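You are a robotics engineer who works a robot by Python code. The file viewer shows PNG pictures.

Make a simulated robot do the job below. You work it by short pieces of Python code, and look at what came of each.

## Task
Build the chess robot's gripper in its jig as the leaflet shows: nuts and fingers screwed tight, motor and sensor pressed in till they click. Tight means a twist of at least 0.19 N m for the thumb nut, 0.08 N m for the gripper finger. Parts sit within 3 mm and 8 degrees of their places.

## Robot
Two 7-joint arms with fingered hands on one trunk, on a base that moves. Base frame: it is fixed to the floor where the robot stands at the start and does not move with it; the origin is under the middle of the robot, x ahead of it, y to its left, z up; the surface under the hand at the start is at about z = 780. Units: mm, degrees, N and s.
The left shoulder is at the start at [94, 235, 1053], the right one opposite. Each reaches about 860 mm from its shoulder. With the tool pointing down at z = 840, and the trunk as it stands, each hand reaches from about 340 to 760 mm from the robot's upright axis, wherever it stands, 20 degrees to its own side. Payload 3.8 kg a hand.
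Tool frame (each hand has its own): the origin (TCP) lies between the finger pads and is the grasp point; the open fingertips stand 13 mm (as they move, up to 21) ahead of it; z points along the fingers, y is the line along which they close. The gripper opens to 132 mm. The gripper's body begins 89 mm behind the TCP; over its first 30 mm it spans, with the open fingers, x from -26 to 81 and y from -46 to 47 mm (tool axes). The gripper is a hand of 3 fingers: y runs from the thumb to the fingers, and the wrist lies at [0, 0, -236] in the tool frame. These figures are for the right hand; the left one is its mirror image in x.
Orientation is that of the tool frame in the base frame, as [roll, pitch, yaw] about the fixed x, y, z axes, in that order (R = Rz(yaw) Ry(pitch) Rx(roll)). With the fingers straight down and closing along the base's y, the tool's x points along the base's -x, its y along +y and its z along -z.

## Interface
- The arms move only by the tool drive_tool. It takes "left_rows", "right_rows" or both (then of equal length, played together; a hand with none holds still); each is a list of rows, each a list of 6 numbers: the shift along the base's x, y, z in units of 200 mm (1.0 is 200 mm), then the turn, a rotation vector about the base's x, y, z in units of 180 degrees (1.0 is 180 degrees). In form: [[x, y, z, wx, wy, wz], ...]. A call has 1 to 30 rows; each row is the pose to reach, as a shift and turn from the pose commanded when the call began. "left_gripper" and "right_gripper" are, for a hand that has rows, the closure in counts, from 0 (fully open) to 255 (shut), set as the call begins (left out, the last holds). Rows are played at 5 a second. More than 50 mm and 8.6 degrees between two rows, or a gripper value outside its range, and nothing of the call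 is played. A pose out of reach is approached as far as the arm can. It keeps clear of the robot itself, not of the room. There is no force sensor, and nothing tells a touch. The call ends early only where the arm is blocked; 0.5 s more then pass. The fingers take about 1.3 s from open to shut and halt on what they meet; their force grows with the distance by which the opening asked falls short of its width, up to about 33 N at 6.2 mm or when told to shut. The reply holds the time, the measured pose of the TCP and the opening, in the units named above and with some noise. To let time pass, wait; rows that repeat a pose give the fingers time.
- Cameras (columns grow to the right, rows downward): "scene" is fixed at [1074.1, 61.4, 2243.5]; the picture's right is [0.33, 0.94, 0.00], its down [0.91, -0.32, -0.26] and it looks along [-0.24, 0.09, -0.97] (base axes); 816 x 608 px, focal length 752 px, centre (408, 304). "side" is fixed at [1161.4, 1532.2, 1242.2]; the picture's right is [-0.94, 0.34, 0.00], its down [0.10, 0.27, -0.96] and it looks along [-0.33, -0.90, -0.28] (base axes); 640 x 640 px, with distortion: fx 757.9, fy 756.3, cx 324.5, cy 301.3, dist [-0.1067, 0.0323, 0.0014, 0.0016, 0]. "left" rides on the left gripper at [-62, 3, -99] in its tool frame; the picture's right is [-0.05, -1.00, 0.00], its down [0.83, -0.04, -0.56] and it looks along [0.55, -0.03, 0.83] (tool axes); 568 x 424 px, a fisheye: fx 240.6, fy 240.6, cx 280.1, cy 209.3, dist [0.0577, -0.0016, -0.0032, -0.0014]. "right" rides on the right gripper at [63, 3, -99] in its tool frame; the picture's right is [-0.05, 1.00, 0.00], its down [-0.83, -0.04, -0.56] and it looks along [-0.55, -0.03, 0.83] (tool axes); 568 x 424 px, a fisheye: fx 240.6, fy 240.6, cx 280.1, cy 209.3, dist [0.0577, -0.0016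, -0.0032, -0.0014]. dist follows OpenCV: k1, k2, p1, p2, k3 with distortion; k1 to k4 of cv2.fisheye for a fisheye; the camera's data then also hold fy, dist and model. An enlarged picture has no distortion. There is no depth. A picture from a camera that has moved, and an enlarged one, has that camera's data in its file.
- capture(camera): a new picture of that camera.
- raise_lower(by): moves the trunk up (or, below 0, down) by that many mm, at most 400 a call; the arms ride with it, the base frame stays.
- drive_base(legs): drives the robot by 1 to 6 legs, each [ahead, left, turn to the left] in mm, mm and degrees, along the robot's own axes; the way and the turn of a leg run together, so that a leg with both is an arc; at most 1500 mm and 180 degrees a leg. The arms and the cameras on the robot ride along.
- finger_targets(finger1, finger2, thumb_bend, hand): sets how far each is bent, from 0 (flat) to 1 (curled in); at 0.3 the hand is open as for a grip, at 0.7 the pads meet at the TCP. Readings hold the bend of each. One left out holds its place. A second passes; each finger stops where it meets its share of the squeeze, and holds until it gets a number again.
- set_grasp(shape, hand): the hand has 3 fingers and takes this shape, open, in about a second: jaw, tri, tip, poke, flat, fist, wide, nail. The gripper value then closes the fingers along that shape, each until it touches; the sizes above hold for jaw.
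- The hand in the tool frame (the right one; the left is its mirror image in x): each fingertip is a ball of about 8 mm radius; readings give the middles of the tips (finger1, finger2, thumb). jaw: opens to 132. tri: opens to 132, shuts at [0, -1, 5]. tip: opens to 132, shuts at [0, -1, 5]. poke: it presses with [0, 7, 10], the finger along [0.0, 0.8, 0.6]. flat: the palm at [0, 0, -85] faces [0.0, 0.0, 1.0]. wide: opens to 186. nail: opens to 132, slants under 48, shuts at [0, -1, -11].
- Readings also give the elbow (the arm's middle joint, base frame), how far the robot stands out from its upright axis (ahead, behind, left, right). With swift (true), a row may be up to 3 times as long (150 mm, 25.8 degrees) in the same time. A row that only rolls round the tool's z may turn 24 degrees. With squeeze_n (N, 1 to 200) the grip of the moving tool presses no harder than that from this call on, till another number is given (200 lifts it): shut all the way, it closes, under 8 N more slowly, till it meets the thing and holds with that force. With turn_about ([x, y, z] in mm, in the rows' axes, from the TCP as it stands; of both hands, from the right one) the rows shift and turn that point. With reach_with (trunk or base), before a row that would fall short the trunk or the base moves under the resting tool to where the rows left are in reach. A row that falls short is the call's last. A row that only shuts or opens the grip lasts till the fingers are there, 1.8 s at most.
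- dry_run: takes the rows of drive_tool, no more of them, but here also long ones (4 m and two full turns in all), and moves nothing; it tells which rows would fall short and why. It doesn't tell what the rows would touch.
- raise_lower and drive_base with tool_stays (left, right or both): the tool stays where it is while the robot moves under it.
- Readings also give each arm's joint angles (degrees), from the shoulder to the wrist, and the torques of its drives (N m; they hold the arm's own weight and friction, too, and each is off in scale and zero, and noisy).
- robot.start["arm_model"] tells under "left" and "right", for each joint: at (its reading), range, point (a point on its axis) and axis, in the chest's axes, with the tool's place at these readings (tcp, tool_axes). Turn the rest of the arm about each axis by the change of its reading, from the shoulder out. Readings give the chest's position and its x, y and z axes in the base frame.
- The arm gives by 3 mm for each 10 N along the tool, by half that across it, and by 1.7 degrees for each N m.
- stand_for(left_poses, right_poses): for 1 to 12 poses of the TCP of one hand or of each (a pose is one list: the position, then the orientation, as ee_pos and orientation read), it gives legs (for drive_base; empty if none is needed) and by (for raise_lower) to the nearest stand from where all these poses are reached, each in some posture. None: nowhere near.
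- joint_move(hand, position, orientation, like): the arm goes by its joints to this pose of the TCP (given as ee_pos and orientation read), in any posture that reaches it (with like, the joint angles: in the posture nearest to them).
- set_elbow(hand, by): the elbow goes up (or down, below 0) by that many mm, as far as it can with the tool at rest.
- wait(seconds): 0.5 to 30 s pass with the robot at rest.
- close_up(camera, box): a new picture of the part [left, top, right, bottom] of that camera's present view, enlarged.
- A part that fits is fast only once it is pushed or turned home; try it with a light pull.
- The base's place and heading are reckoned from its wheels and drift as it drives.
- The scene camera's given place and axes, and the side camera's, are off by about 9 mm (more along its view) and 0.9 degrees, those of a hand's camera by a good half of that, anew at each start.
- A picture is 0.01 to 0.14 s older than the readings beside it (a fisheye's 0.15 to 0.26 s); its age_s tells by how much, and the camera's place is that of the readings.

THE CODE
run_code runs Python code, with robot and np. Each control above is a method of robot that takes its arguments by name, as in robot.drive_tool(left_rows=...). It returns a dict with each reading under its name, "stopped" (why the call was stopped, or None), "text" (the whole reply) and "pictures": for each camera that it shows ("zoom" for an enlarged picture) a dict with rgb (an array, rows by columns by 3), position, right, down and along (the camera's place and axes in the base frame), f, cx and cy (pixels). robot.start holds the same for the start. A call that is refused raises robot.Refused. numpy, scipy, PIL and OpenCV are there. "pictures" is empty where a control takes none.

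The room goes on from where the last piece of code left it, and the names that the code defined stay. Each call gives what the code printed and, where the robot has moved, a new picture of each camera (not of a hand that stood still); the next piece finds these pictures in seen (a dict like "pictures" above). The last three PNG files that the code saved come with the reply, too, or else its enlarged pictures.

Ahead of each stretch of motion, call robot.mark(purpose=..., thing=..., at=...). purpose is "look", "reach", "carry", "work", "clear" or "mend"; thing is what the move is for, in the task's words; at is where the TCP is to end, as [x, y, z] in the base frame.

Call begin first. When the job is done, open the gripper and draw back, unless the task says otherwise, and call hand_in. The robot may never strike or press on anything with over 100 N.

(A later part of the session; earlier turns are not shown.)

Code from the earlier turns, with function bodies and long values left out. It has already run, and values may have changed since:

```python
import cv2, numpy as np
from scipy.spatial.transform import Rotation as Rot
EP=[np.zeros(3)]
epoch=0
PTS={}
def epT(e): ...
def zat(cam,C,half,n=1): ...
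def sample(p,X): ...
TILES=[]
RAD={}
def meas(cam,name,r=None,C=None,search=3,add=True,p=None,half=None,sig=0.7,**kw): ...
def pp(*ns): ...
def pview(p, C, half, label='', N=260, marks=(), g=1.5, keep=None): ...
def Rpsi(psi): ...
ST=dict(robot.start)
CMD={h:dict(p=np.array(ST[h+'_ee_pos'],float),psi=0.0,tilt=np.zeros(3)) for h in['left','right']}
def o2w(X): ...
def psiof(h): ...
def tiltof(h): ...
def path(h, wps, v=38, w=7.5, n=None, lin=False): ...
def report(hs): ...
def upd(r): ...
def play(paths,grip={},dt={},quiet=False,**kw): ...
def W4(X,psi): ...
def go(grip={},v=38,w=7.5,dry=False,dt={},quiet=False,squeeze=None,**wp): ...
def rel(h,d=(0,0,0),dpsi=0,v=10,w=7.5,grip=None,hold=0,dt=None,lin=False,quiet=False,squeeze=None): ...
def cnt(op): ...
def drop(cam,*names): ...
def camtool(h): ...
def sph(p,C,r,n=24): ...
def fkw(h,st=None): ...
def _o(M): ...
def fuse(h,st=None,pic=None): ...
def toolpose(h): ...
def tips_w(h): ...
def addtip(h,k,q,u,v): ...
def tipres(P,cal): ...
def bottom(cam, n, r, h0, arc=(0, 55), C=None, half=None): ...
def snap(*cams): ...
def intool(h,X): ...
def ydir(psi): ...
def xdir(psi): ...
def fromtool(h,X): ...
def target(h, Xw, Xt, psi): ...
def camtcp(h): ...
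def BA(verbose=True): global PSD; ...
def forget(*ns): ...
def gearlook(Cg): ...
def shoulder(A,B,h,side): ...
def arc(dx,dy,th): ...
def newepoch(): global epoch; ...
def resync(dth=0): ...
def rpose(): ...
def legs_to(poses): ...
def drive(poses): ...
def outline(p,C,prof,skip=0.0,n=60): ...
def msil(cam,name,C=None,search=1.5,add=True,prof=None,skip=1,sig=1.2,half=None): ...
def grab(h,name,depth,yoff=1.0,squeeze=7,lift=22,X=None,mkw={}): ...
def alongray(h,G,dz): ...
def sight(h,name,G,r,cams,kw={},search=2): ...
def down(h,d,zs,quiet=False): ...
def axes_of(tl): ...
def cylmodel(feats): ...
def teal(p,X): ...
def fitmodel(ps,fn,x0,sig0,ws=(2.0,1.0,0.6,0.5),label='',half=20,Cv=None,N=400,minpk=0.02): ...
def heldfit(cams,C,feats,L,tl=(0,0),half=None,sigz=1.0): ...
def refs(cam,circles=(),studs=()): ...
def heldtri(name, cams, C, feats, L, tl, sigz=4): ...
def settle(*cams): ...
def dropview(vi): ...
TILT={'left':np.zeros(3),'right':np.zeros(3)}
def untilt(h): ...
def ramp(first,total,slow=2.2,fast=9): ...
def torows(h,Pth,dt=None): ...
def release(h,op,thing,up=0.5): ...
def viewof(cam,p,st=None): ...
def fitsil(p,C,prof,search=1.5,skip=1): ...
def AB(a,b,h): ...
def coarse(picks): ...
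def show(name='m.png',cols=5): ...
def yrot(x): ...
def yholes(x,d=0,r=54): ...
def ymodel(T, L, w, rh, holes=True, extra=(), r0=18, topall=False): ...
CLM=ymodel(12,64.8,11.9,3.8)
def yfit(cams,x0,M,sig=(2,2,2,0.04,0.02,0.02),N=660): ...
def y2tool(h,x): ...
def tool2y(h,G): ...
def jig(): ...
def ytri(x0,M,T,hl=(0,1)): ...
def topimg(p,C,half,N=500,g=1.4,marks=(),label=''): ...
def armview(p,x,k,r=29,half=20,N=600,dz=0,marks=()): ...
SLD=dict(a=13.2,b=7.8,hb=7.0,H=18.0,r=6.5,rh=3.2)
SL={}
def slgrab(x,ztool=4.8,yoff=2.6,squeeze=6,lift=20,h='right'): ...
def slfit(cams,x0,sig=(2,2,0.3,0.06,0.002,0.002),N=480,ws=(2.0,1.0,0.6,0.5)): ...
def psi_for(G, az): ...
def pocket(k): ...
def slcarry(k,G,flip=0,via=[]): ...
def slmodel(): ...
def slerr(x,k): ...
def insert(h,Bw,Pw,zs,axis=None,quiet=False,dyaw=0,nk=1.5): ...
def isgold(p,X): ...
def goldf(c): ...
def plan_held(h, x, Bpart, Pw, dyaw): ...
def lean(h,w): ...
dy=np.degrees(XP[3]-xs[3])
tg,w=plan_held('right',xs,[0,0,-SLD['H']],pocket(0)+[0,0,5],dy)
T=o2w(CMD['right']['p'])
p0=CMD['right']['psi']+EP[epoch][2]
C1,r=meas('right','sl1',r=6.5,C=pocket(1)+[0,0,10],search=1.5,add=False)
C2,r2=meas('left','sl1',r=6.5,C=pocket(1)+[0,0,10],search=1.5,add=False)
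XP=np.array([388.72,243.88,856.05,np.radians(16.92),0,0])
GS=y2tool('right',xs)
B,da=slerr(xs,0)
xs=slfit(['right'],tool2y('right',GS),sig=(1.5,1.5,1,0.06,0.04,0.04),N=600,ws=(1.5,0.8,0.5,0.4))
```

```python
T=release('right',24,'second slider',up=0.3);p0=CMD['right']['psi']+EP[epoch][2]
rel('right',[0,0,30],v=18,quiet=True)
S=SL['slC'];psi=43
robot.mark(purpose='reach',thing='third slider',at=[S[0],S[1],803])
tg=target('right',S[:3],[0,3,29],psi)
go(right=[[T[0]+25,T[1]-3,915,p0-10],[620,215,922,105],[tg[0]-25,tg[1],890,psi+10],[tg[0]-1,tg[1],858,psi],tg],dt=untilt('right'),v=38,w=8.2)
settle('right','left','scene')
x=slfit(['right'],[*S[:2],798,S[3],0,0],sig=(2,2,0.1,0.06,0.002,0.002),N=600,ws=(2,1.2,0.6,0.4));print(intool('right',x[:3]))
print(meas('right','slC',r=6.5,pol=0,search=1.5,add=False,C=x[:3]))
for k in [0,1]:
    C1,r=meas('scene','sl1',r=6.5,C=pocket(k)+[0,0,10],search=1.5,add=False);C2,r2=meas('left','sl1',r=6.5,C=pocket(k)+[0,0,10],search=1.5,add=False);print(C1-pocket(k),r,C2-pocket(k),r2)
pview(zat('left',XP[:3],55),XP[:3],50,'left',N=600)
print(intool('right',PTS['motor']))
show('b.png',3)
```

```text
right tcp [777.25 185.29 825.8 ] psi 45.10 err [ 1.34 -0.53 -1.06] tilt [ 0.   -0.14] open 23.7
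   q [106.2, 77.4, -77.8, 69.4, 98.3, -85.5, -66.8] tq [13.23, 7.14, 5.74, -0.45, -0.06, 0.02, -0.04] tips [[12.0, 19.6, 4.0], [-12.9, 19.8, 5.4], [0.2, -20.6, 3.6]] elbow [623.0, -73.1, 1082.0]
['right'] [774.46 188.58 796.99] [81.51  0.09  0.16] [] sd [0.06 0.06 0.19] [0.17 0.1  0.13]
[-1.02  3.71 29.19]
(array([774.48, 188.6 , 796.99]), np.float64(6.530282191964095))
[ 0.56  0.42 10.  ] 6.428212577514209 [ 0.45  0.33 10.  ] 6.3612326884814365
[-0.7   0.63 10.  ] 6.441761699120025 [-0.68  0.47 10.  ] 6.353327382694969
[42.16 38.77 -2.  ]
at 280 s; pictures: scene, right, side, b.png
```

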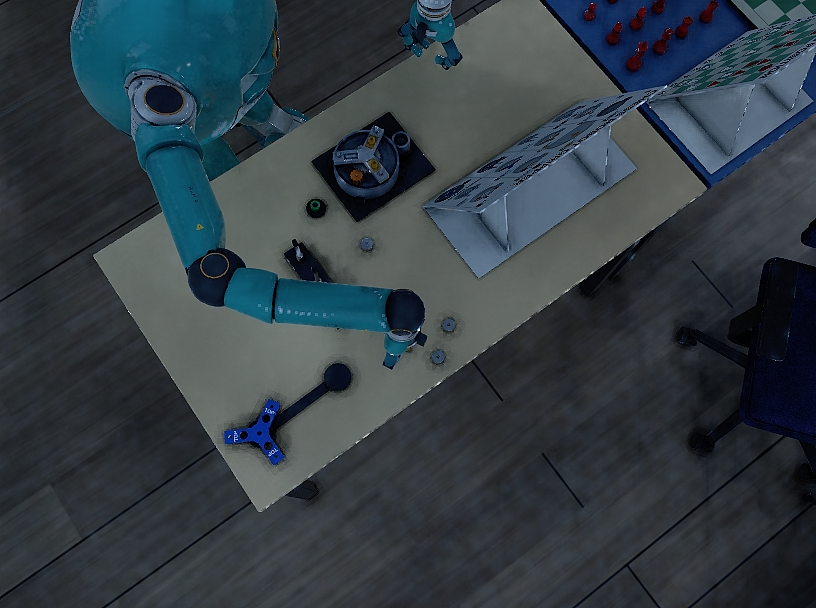

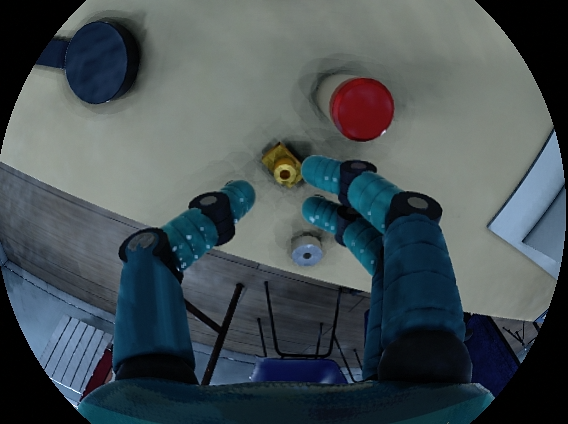

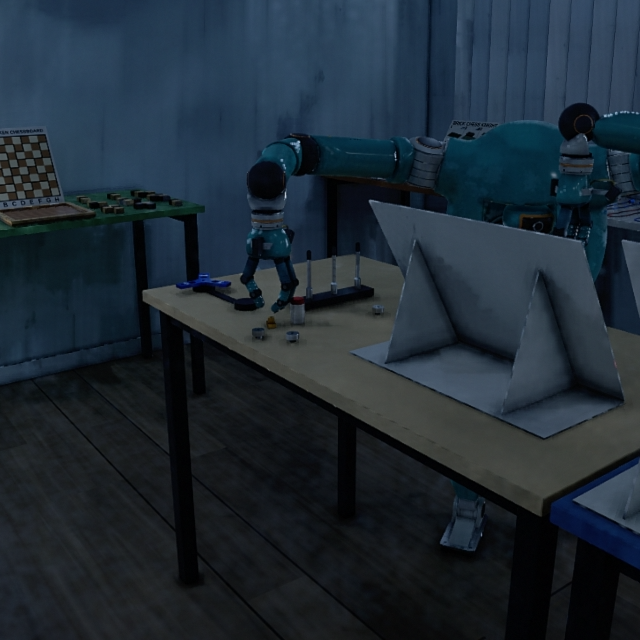

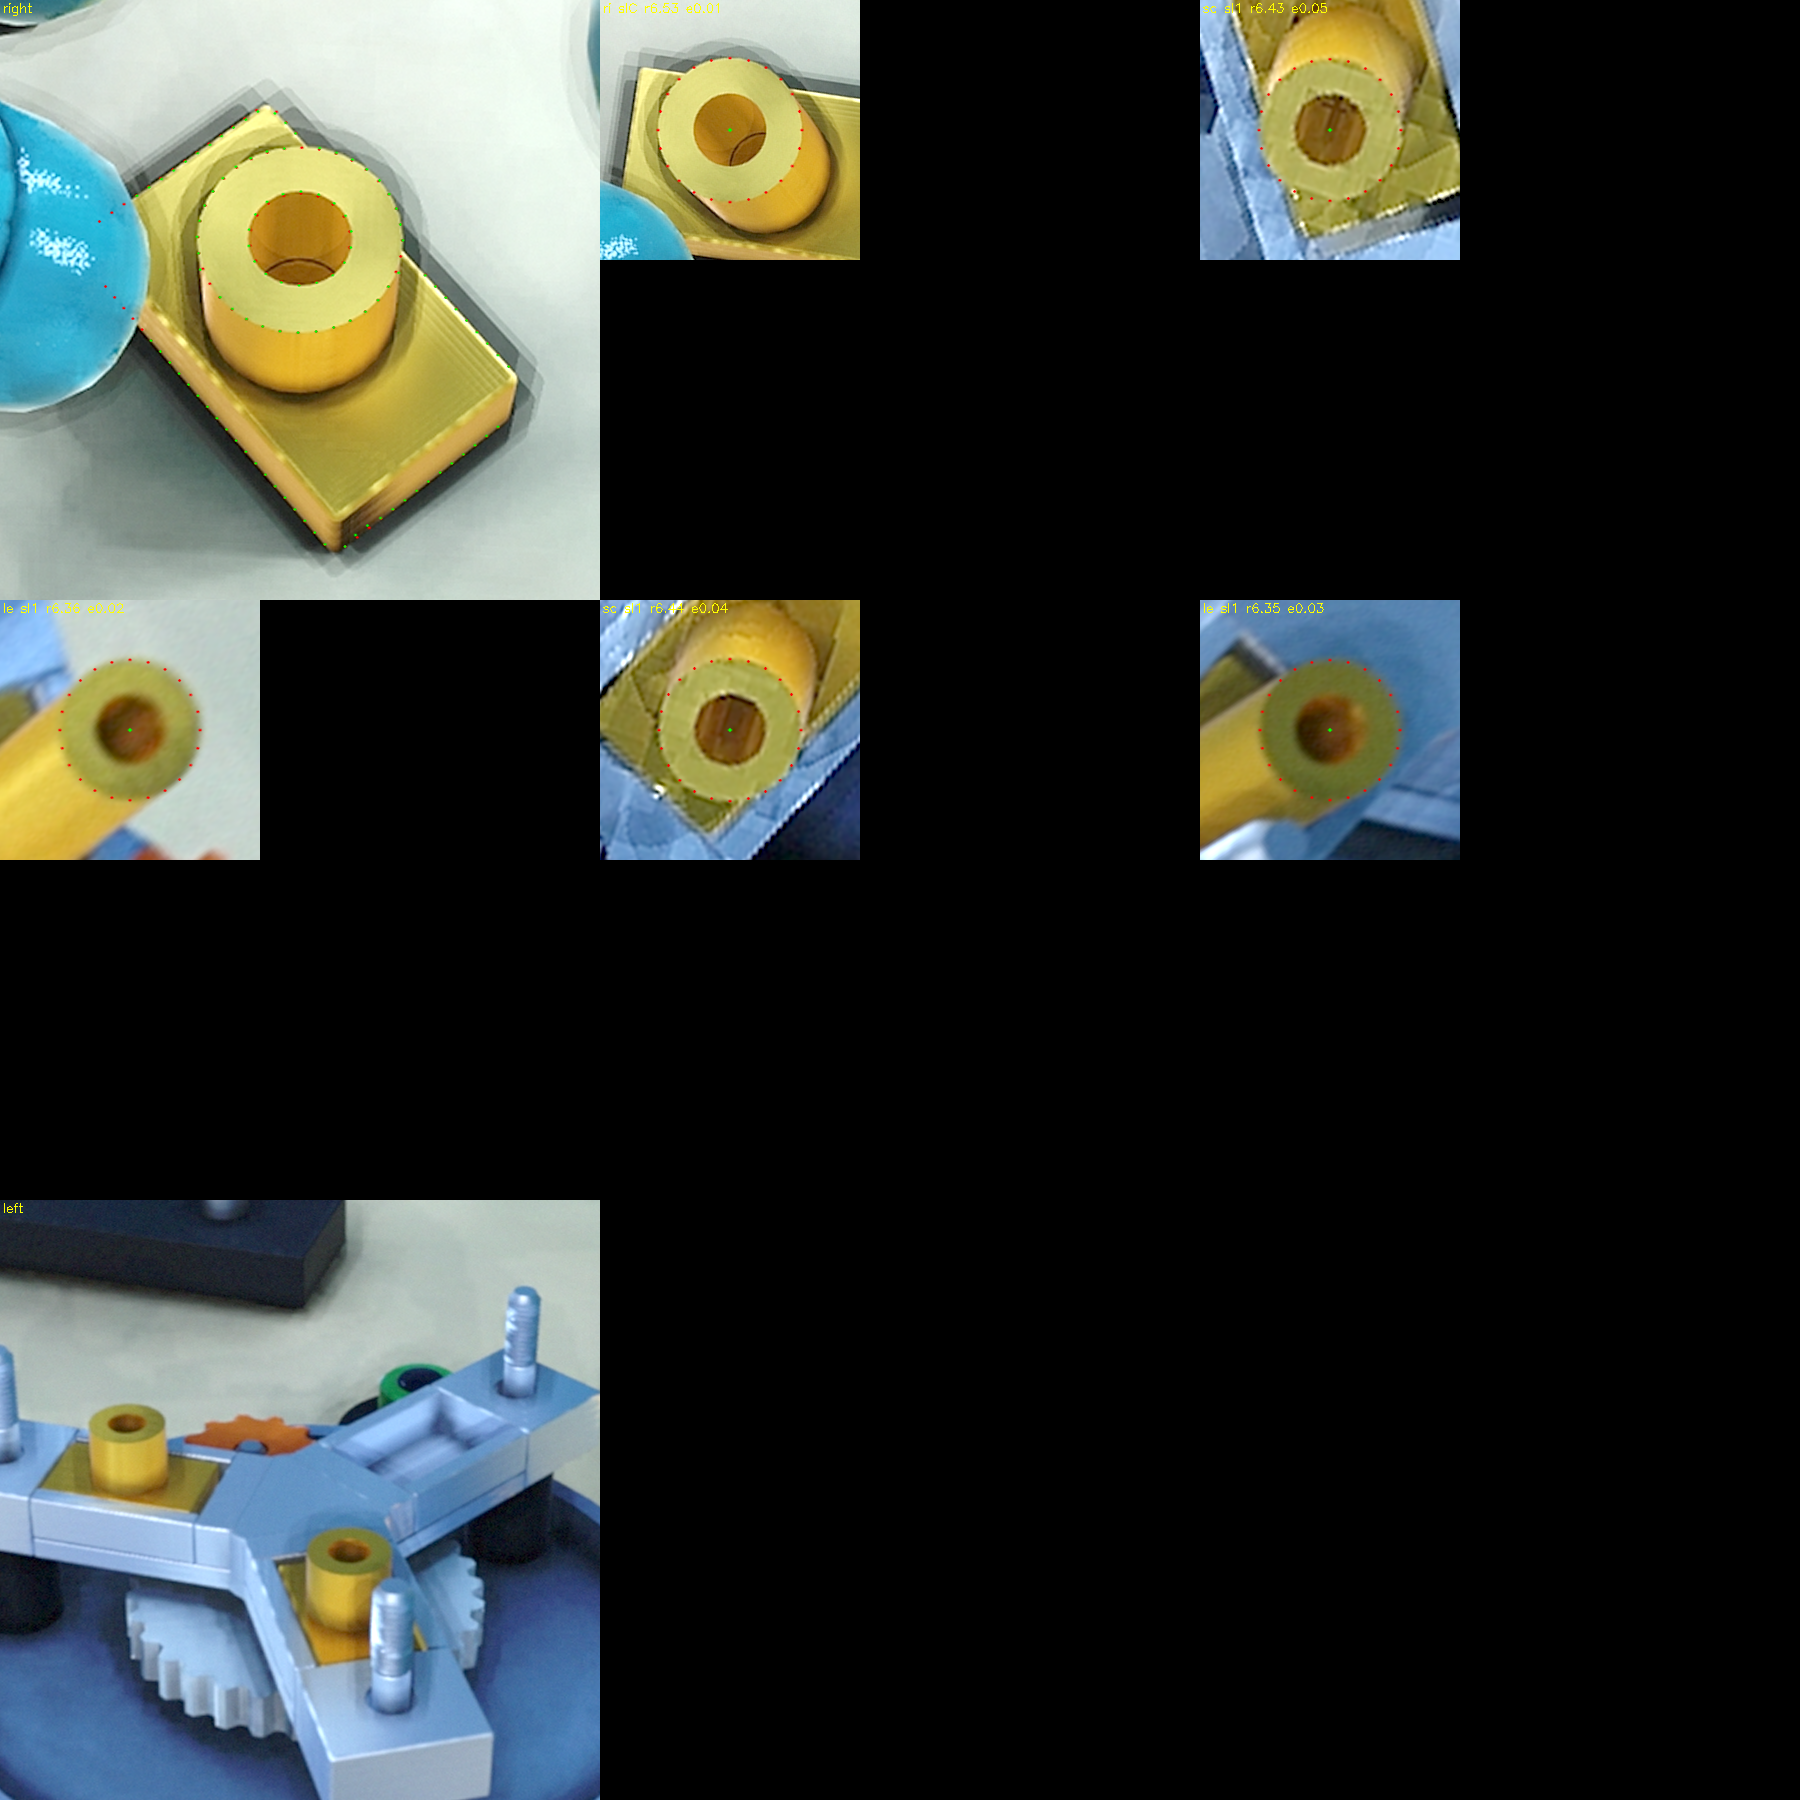

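```python
GS=slgrab(x,ztool=5.0,yoff=3.2)
settle('right','side');xs=slfit(['right'],tool2y('right',GS),sig=(1.5,1.5,1.5,0.06,0.05,0.05),N=600)
xs2=slfit(['side'],xs,sig=(1.5,1.5,1.5,0.06,0.05,0.05),N=600);print(y2tool('right',xs)[0],ST['right_fingertips'])
show('a.png',2)
```

```text
shift [  0.43   1.02 -24.19]
right tcp [776.37 185.72 801.8 ] psi 45.10 err [ 0.05 -1.16 -0.87] tilt [ 0.   -0.14] open 6.9
   q [103.7, 76.4, -77.8, 68.9, 97.7, -83.0, -66.8] tq [13.88, 7.17, 5.22, -0.91, 0.1, -0.05, -0.14] tips [[12.6, 8.9, 4.5], [-11.6, 7.8, 4.1], [0.5, -11.3, 2.0]] elbow [623.3, -64.4, 1071.5]
['right'] [774.51 187.13 798.22] [70.97 -2.66  0.51] [] sd [0.11 0.09 0.25] [0.56 0.45 0.23]
closed [0.79 1.9  3.97]
['right'] [774.44 187.7  818.22] [73.01 -1.97  2.69] [] sd [0.12 0.1  0.28] [0.49 0.42 0.24]
lifted [0.84 2.21 4.15] 5.9 [[12.6, 8.9, 4.5], [-12.3, 7.8, 4.6], [0.1, -12.9, 3.5]]
['right'] [774.46 187.61 818.44] [73.09 -1.79  2.53] [] sd [0.1  0.09 0.23] [0.47 0.41 0.22]
['side'] [774.5  188.93 819.25] [71.7  -2.39  1.75] [] sd [0.59 2.   0.74] [0.48 1.18 2.77]
[0.9  2.19 3.97] [[12.6, 8.9, 4.5], [-12.3, 7.8, 4.6], [0.1, -12.9, 3.5]]
at 284 s; pictures: scene, right, side, a.png
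```

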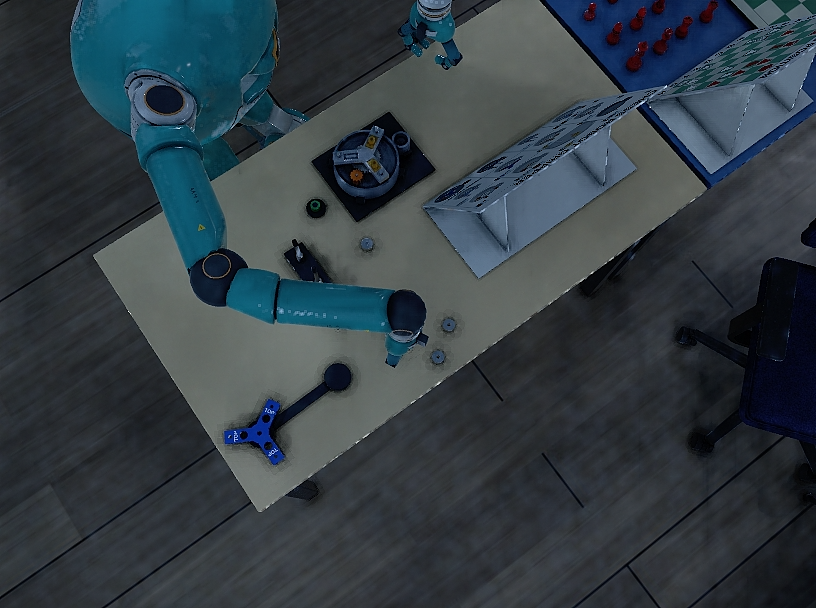

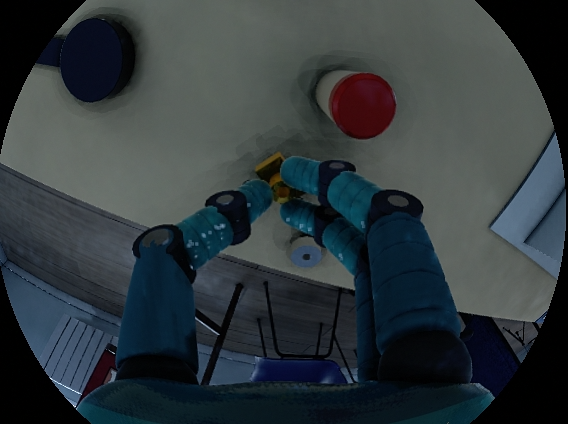

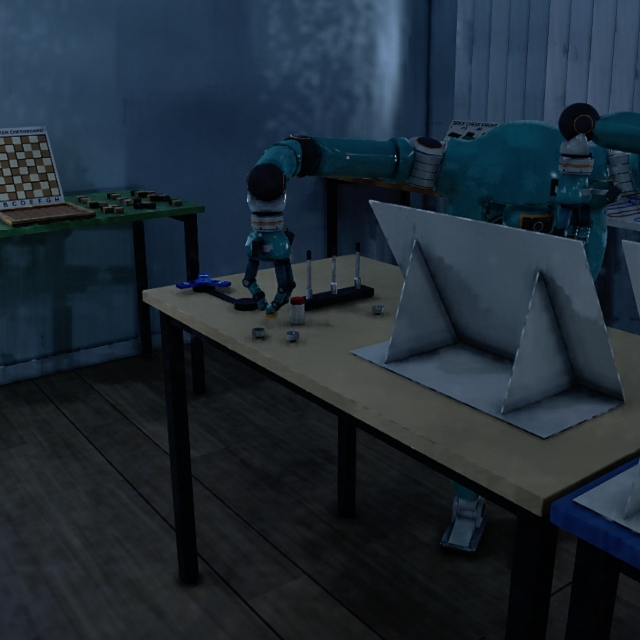

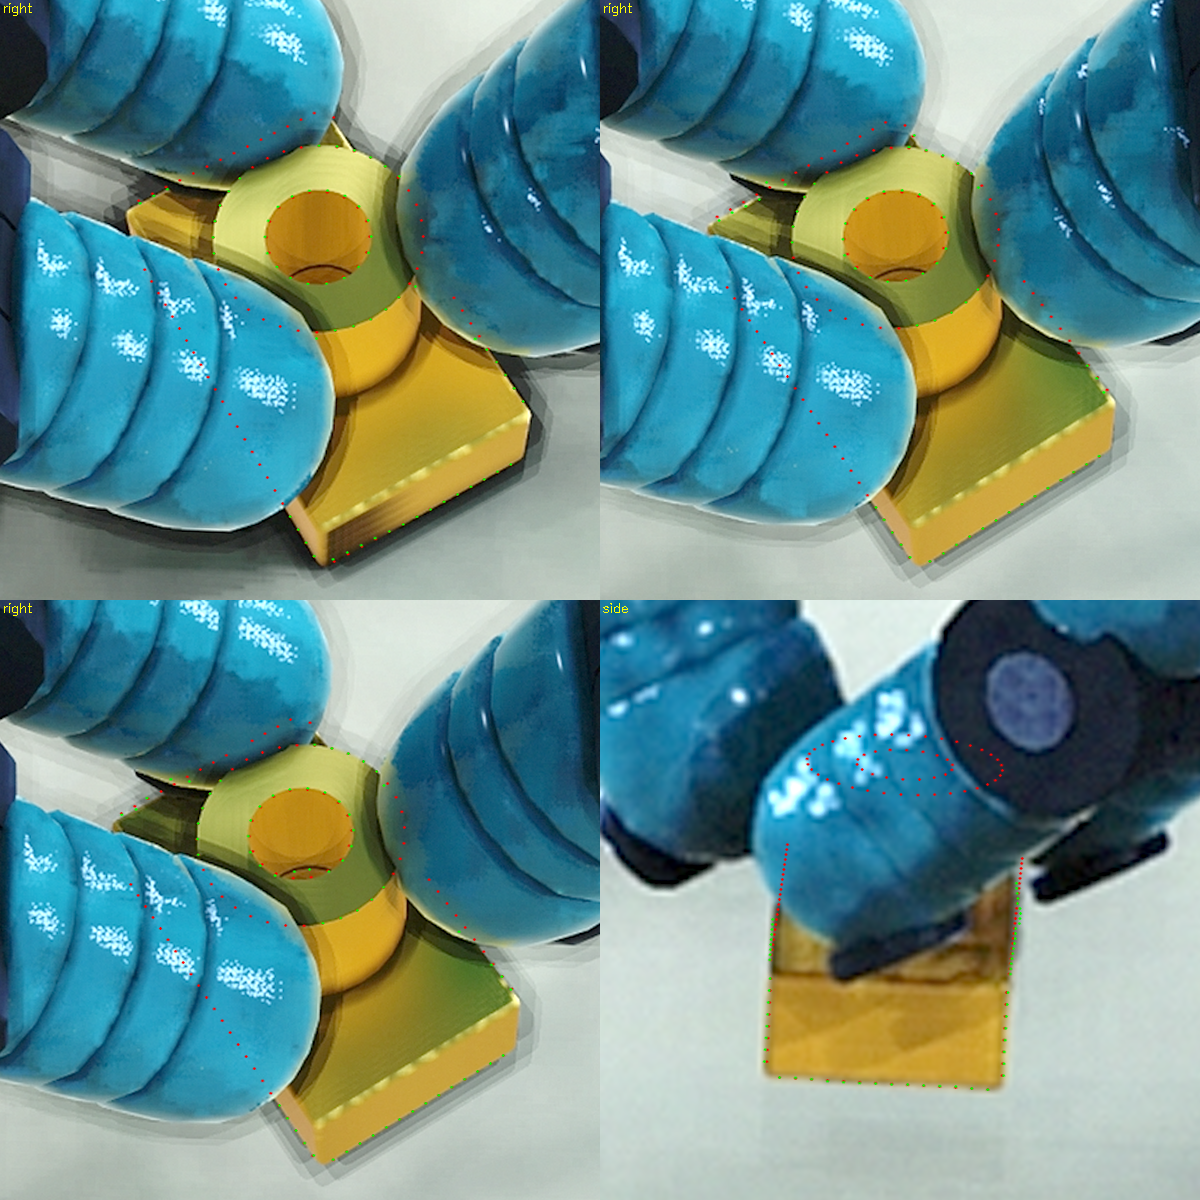

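```python
GS=y2tool('right',xs);dy=np.degrees(XP[3]-xs[3])+60;print(dy)
tg,w=plan_held('right',xs,[0,0,-SLD['H']],pocket(2)+[0,0,5],dy);print(tg,w);T=o2w(CMD['right']['p']);p0=CMD['right']['psi']+EP[epoch][2]
go(right=[[T[0]-3,T[1]+2,868,p0],[T[0]-70,T[1]+10,912,p0+1],[tg[0]+35,tg[1],916,tg[3]],[tg[0]+1,tg[1],903,tg[3]],tg],v=38,dt=lean('right',w))
settle('right','left')
refs('right',[],['stA']);refs('left',['cup'],['stB','stC']);show('a.png',5)
xs=slfit(['right'],tool2y('right',GS),sig=(1.5,1.5,1,0.06,0.04,0.04),N=600,ws=(1.5,0.8,0.5,0.4));print(y2tool('right',xs)[0],GS[0])
xl=slfit(['left'],xs,sig=(1.5,1.5,1,0.06,0.04,0.04),N=600,ws=(1.5,0.8,0.5,0.4))
show('b.png')
```

```text
3.833055985241721
[np.float64(384.36883928338455), np.float64(214.10167154838038), np.float64(882.8060393540426), np.float64(46.83305598524172)] [2.47 1.88 0.  ]
right tcp [384.52 214.07 881.3 ] psi 48.81 err [ 0.15 -0.02 -1.51] tilt [-2.19  2.05] open 4.2
   q [119.7, 65.7, -73.6, 130.8, 102.1, -84.5, 5.4] tq [12.57, 3.81, 5.64, -0.77, 0.14, 0.09, -0.2] tips [[12.6, 8.9, 4.5], [-12.2, 6.5, 3.9], [-0.3, -11.3, 3.1]] elbow [601.7, 1.4, 1127.2]
['right'] [381.65 214.16 879.54] [76.85 -0.59  0.76] [] sd [0.18 0.22 0.51] [1.02 0.91 0.4 ]
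[1.6  2.42 2.81] [0.9  2.19 3.97]
['left'] [382.75 213.85 878.06] [76.25 -1.27  0.12] [] sd [0.61 1.03 0.74] [0.62 0.75 0.59]
at 288 s; pictures: scene, right, side, a.png, b.png
```

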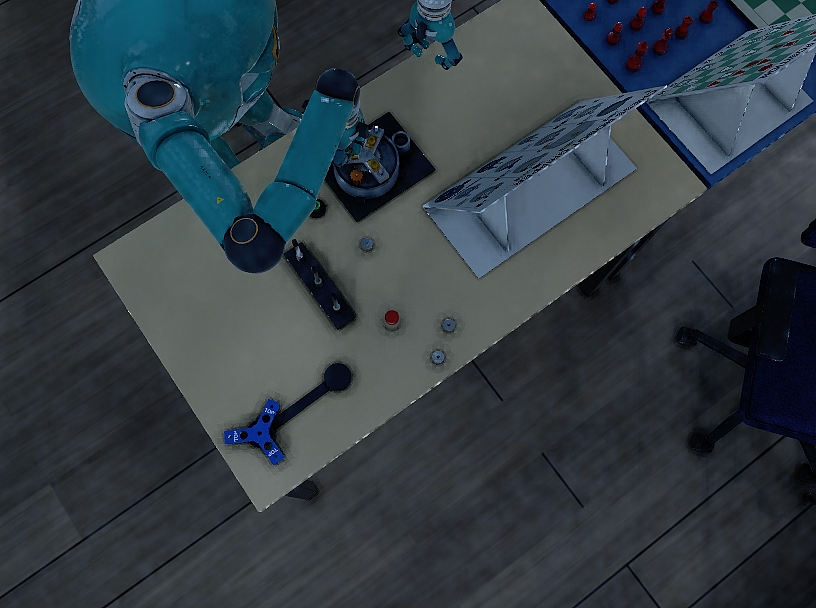

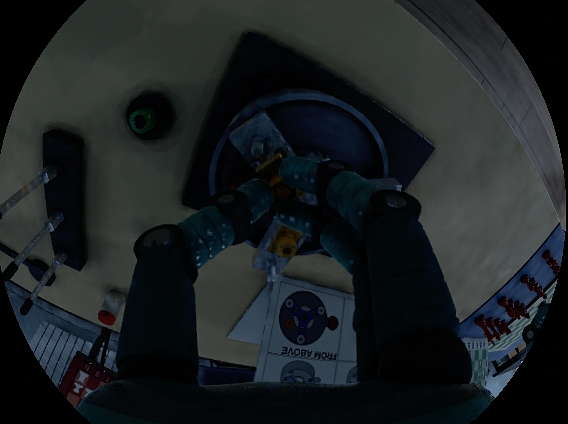

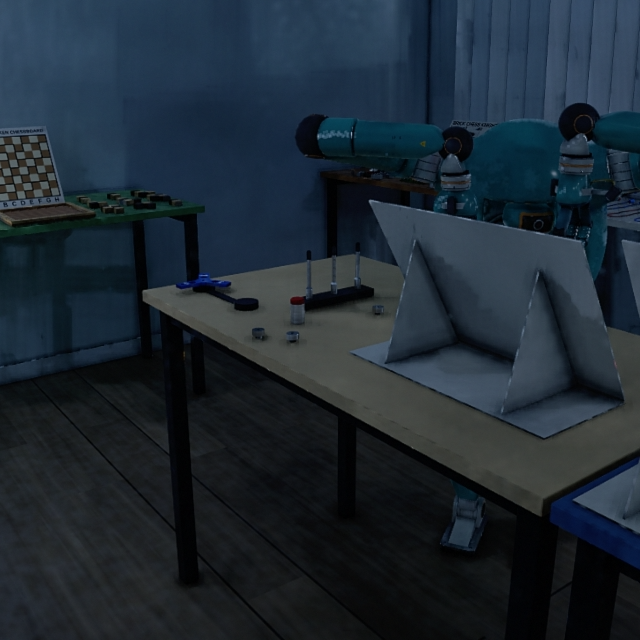

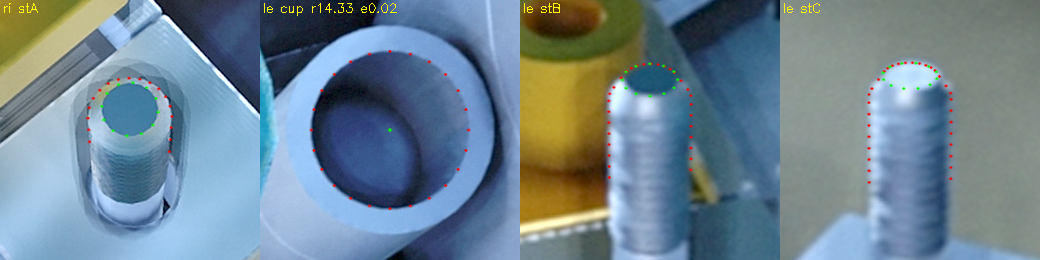

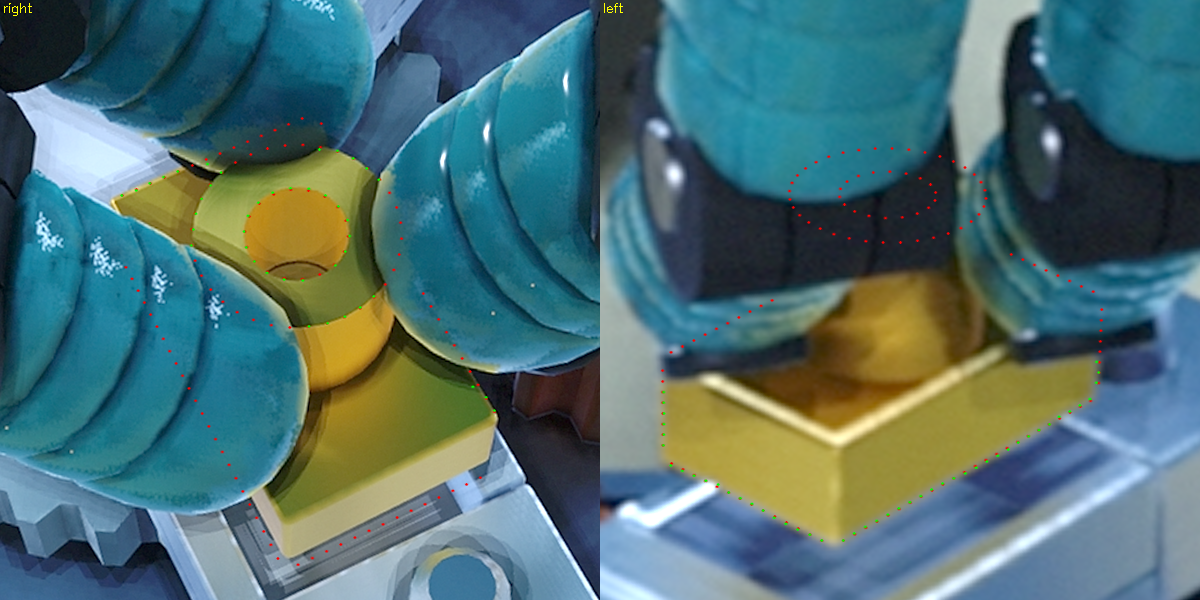

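```python
drop('right','stA');meas('right','stA',search=1.5);refs('right',['sensor'],['stC'])
PTS['sl0']=pocket(0)+[0.5,0.4,10];PTS['sl1']=pocket(1)+[-0.7,0.55,10];RAD['sl0']=RAD['sl1']=(6.45,{'dr':0.03})
snap('scene');refs('right',['sl0']);refs('left',['sl0','sl1']);BA(False);show('a.png',5)
def isgold(p,X):
    c=sample(p,X);return ((c[...,0]-c[...,2])/(c.sum(-1)+0.05)>0.035)&(c[...,0]>0.17)
xs=slfit(['right'],tool2y('right',GS),sig=(1.5,1.5,1,0.06,0.04,0.04),N=600,ws=(1.2,0.8,0.5,0.4));TILES.clear()
xs=slfit(['right','left'],xs,sig=(1.5,1.5,1,0.06,0.04,0.04),N=600,ws=(1.2,0.8,0.5,0.4));print(y2tool('right',xs)[0]);slerr(xs,2)
show('b.png')
xp_r=yfit(['right'],XP,CLM);xp_l=yfit(['left'],XP,CLM);print(XP[:3],np.degrees(XP[3]));TILES.clear();pp('sl0','sl1')
```

```text
['right'] [382.67 215.09 877.24] [77.13 -4.47  0.2 ] [] sd [0.1  0.11 0.26] [0.56 0.43 0.23]
['right', 'left'] [382.29 214.54 878.41] [77.51 -1.46 -1.31] [] sd [0.04 0.03 0.04] [0.27 0.26 0.18]
[1.05 2.39 3.77]
radial,side,up [-0.02  0.73  4.48] yaw 0.5854405953191417 lean [-1.46 -1.31]
['right'] [388.45 243.89 856.51] [16.99  0.41 -0.35] sd [0.05 0.05 0.13] [0.05 0.1  0.21]
['left'] [389.01 243.38 855.49] [16.9  -0.14  0.  ] sd [0.12 0.17 0.15] [0.04 0.06 0.05]
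[388.72 243.88 856.05] 16.920000000000005
sl0 [417.59 253.09 866.1 ] +- [0.36 0.37 0.69]
sl1 [366.52 264.69 866.02] +- [128.31 211.14 170.17]
at 288 s; pictures: a.png, b.png
```

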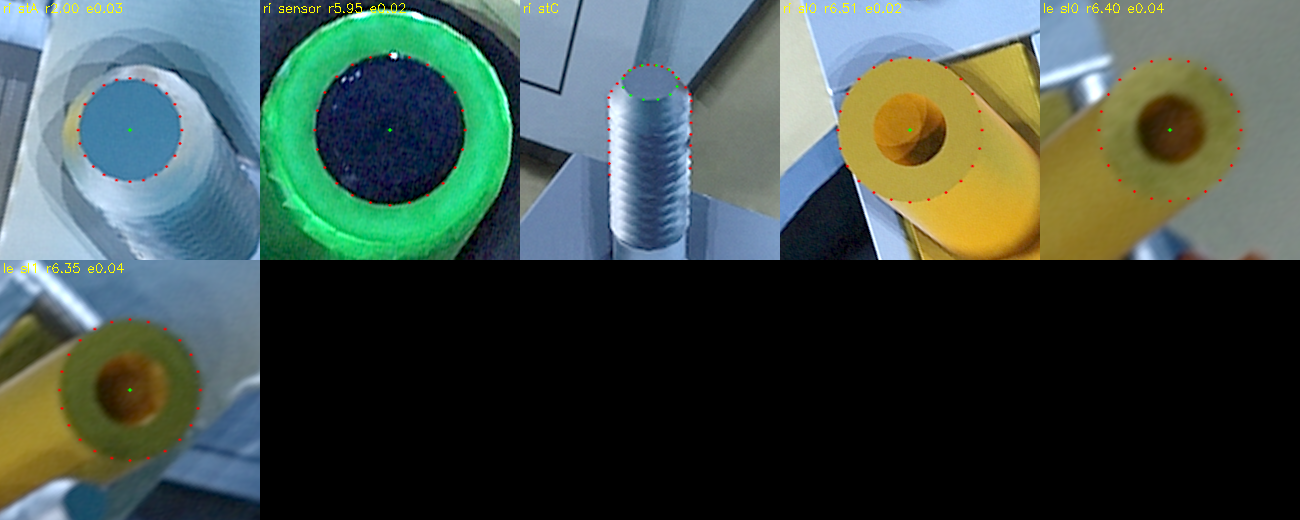

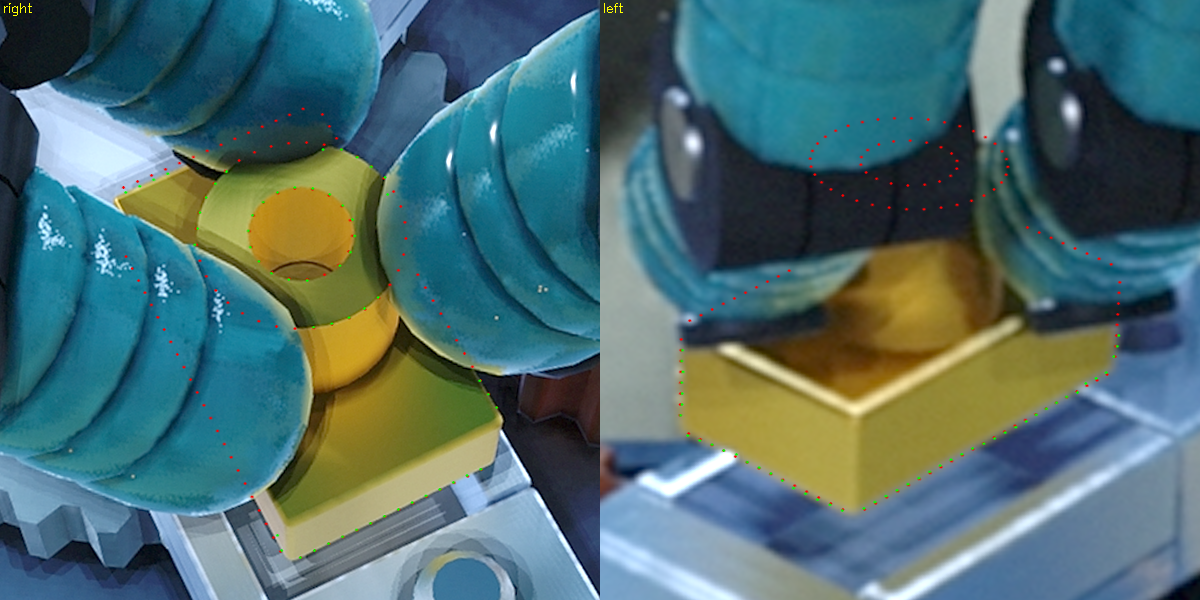

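```python
GS=y2tool('right',xs);B,da=slerr(xs,2)
insert('right',B,yholes(XP,0,29.4)[2],[0.3,1.0,2.6,4.4,6.3,8.3,10.2,11.3],axis=yrot(xs)[:,2]*[0.7,0.5,1],dyaw=-da*0.6)
settle('right','left')
xs=slfit(['right'],tool2y('right',GS),sig=(1.5,1.5,1,0.06,0.04,0.04),N=600,ws=(1.5,0.8,0.5,0.4));print(y2tool('right',xs)[0],GS[0]);slerr(xs,2)
pview(zat('left',xs[:3],25),xs[:3]-[0,0,6],25,'left',N=600)
show('b.png')
snap('scene','side')
BLM=ymodel(8,64.8,11.9,3.5,extra=[(29.4,8,-1)])
pb=zat('scene',PTS['bl0'],72,n=4);qb=zat('side',PTS['bl0'],72,n=4)
xb=np.array([*PTS['bl0'],np.radians(18.5),0,0])
for p in [pb,qb]:
    x,sd=fitmodel([p],BLM,[*xb,64.8,11.9,8],np.array([2,2,0.05,0.03,1e-3,1e-3,1,0.5,1.5]),half=72,N=900,Cv=PTS['bl0']);print(x[:3],np.degrees(x[3:6]),x[6:])
show('c.png')
```

```text
radial,side,up [-0.02  0.73  4.48] yaw 0.5854405953191417 lean [-1.46 -1.31]
right tcp [383.54 213.4  871.8 ] psi 48.17 err [-0.52 -1.24  0.29] tilt [-2.78  1.69] open 4.1
   q [118.3, 65.3, -74.1, 130.8, 100.9, -83.6, 5.8] tq [12.06, 2.95, 4.85, -0.83, 0.13, 0.1, -0.15] tips [[12.2, 8.5, 6.5], [-12.2, 6.5, 3.9], [0.8, -10.3, 3.8]] elbow [598.5, 2.8, 1118.5]
['right'] [381.47 215.53 866.65] [75.44 -6.3  -3.02] [] sd [0.13 0.17 0.39] [0.74 0.5  0.32]
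[0.47 2.29 4.68] [1.05 2.39 3.77]
radial,side,up [-1.65  1.05 -7.17] yaw -1.4775302269038377 lean [-6.3  -3.02]
[ 842.05 -121.55  802.23] [17.69  0.   -0.01] [64.93 11.97  8.19]
[ 842.16 -121.31  802.23] [17.89 -0.19  0.03] [64.56 11.76  7.78]
at 291 s; pictures: scene, right, side, b.png, c.png
```

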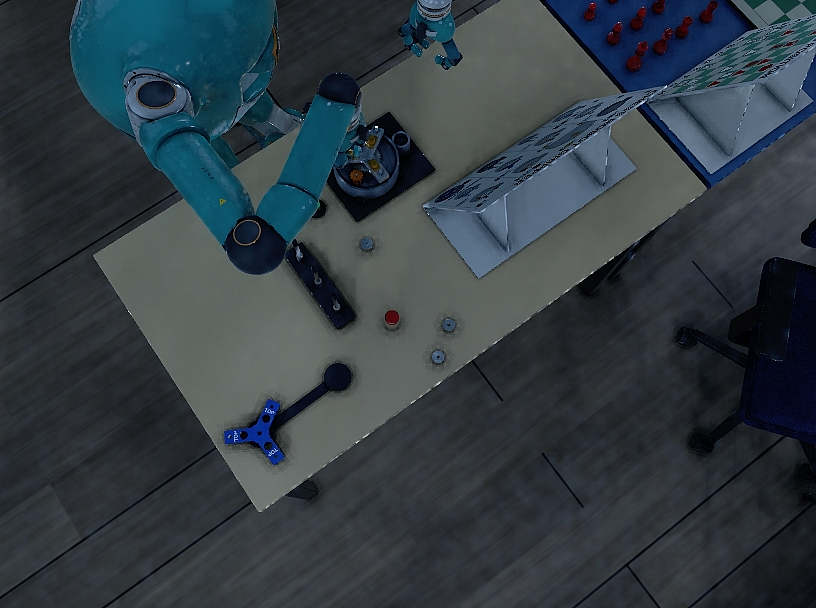

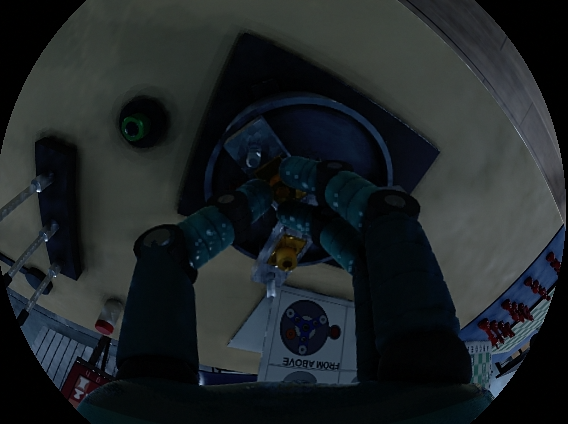

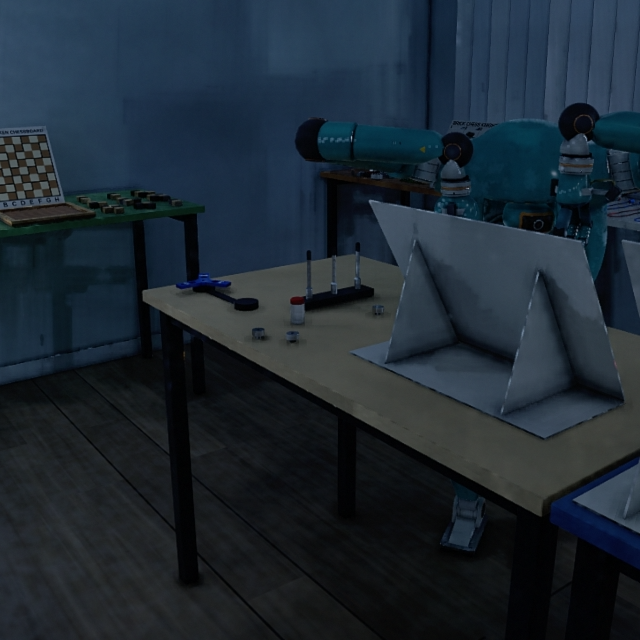

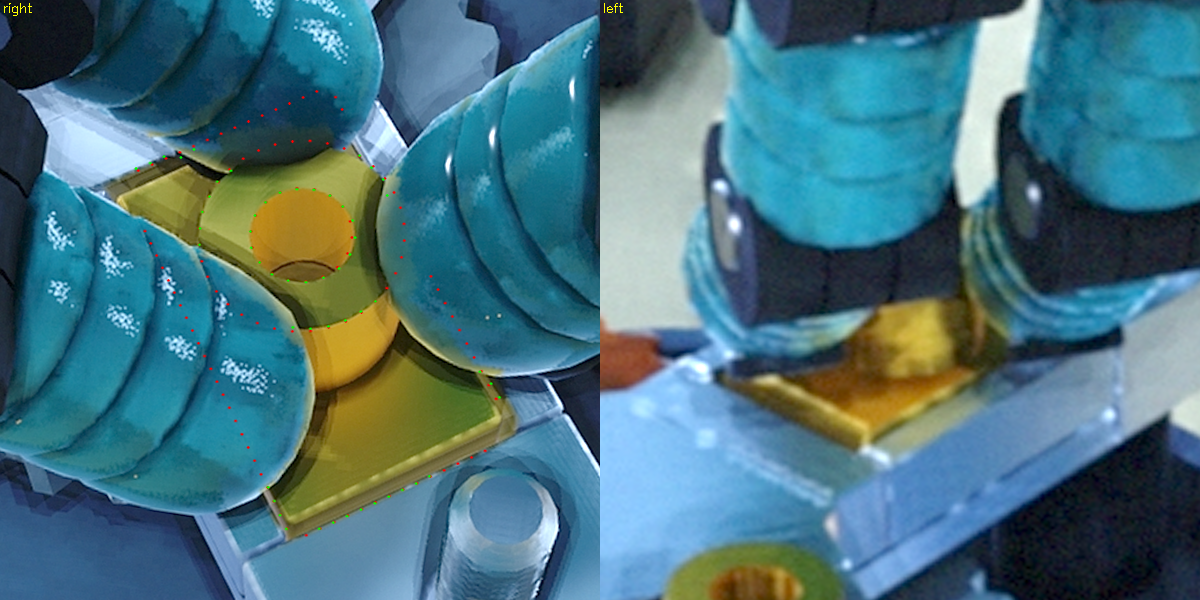

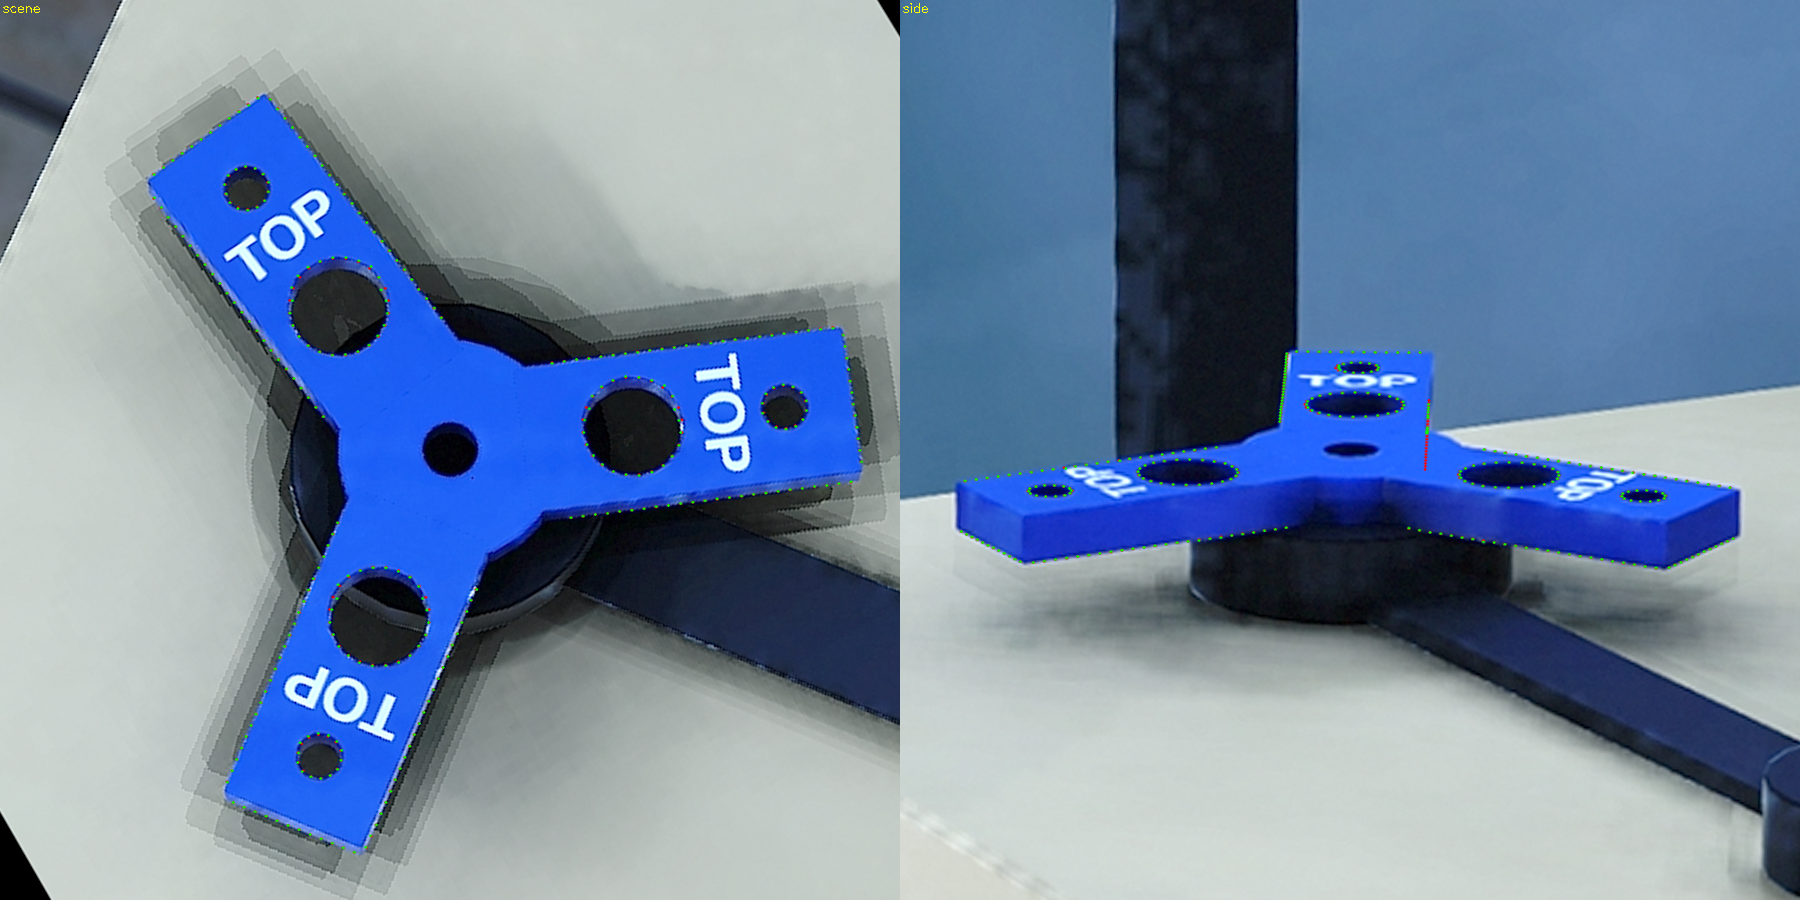

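```python
T=release('right',23,'third slider',up=0.3);p0=CMD['right']['psi']+EP[epoch][2]
rel('right',[0,0,31],v=18,quiet=True)
XB=np.array([842.08,-121.5,802.2,np.radians(17.75),0,0]);psi=107.75
tg=target('right',XB[:3]+[0,0,34],[0,21.0,0],psi)
wp=[[T[0]+25,T[1]-8,925,p0+5],[600,95,945,72],[tg[0]-60,tg[1]+45,925,psi-8],[tg[0]-4,tg[1]+3,872,psi],tg]
ps=go(right=wp,dry=True,v=44);print(np.round([[*o2w(p[:3]),p[3]] for p in ps['right']]))
```

```text
18 rows; every row is in reach
[[ 389.  213.  908.   50.]
 [ 403.  209.  922.   52.]
 [ 433.  197.  930.   57.]
 [ 471.  177.  937.   61.]
 [ 509.  155.  941.   65.]
 [ 546.  131.  944.   68.]
 [ 583.  107.  945.   72.]
 [ 619.   82.  945.   76.]
 [ 653.   55.  944.   81.]
 [ 687.   27.  942.   85.]
 [ 721.   -2.  938.   90.]
 [ 754.  -30.  934.   95.]
 [ 787.  -58.  928.  100.]
 [ 821.  -84.  917.  104.]
 [ 848. -105.  891.  109.]
 [ 860. -113.  862.  110.]
 [ 862. -115.  843.  110.]
 [ 862. -115.  836.  110.]]
at 293 s; pictures: scene, right, side
```

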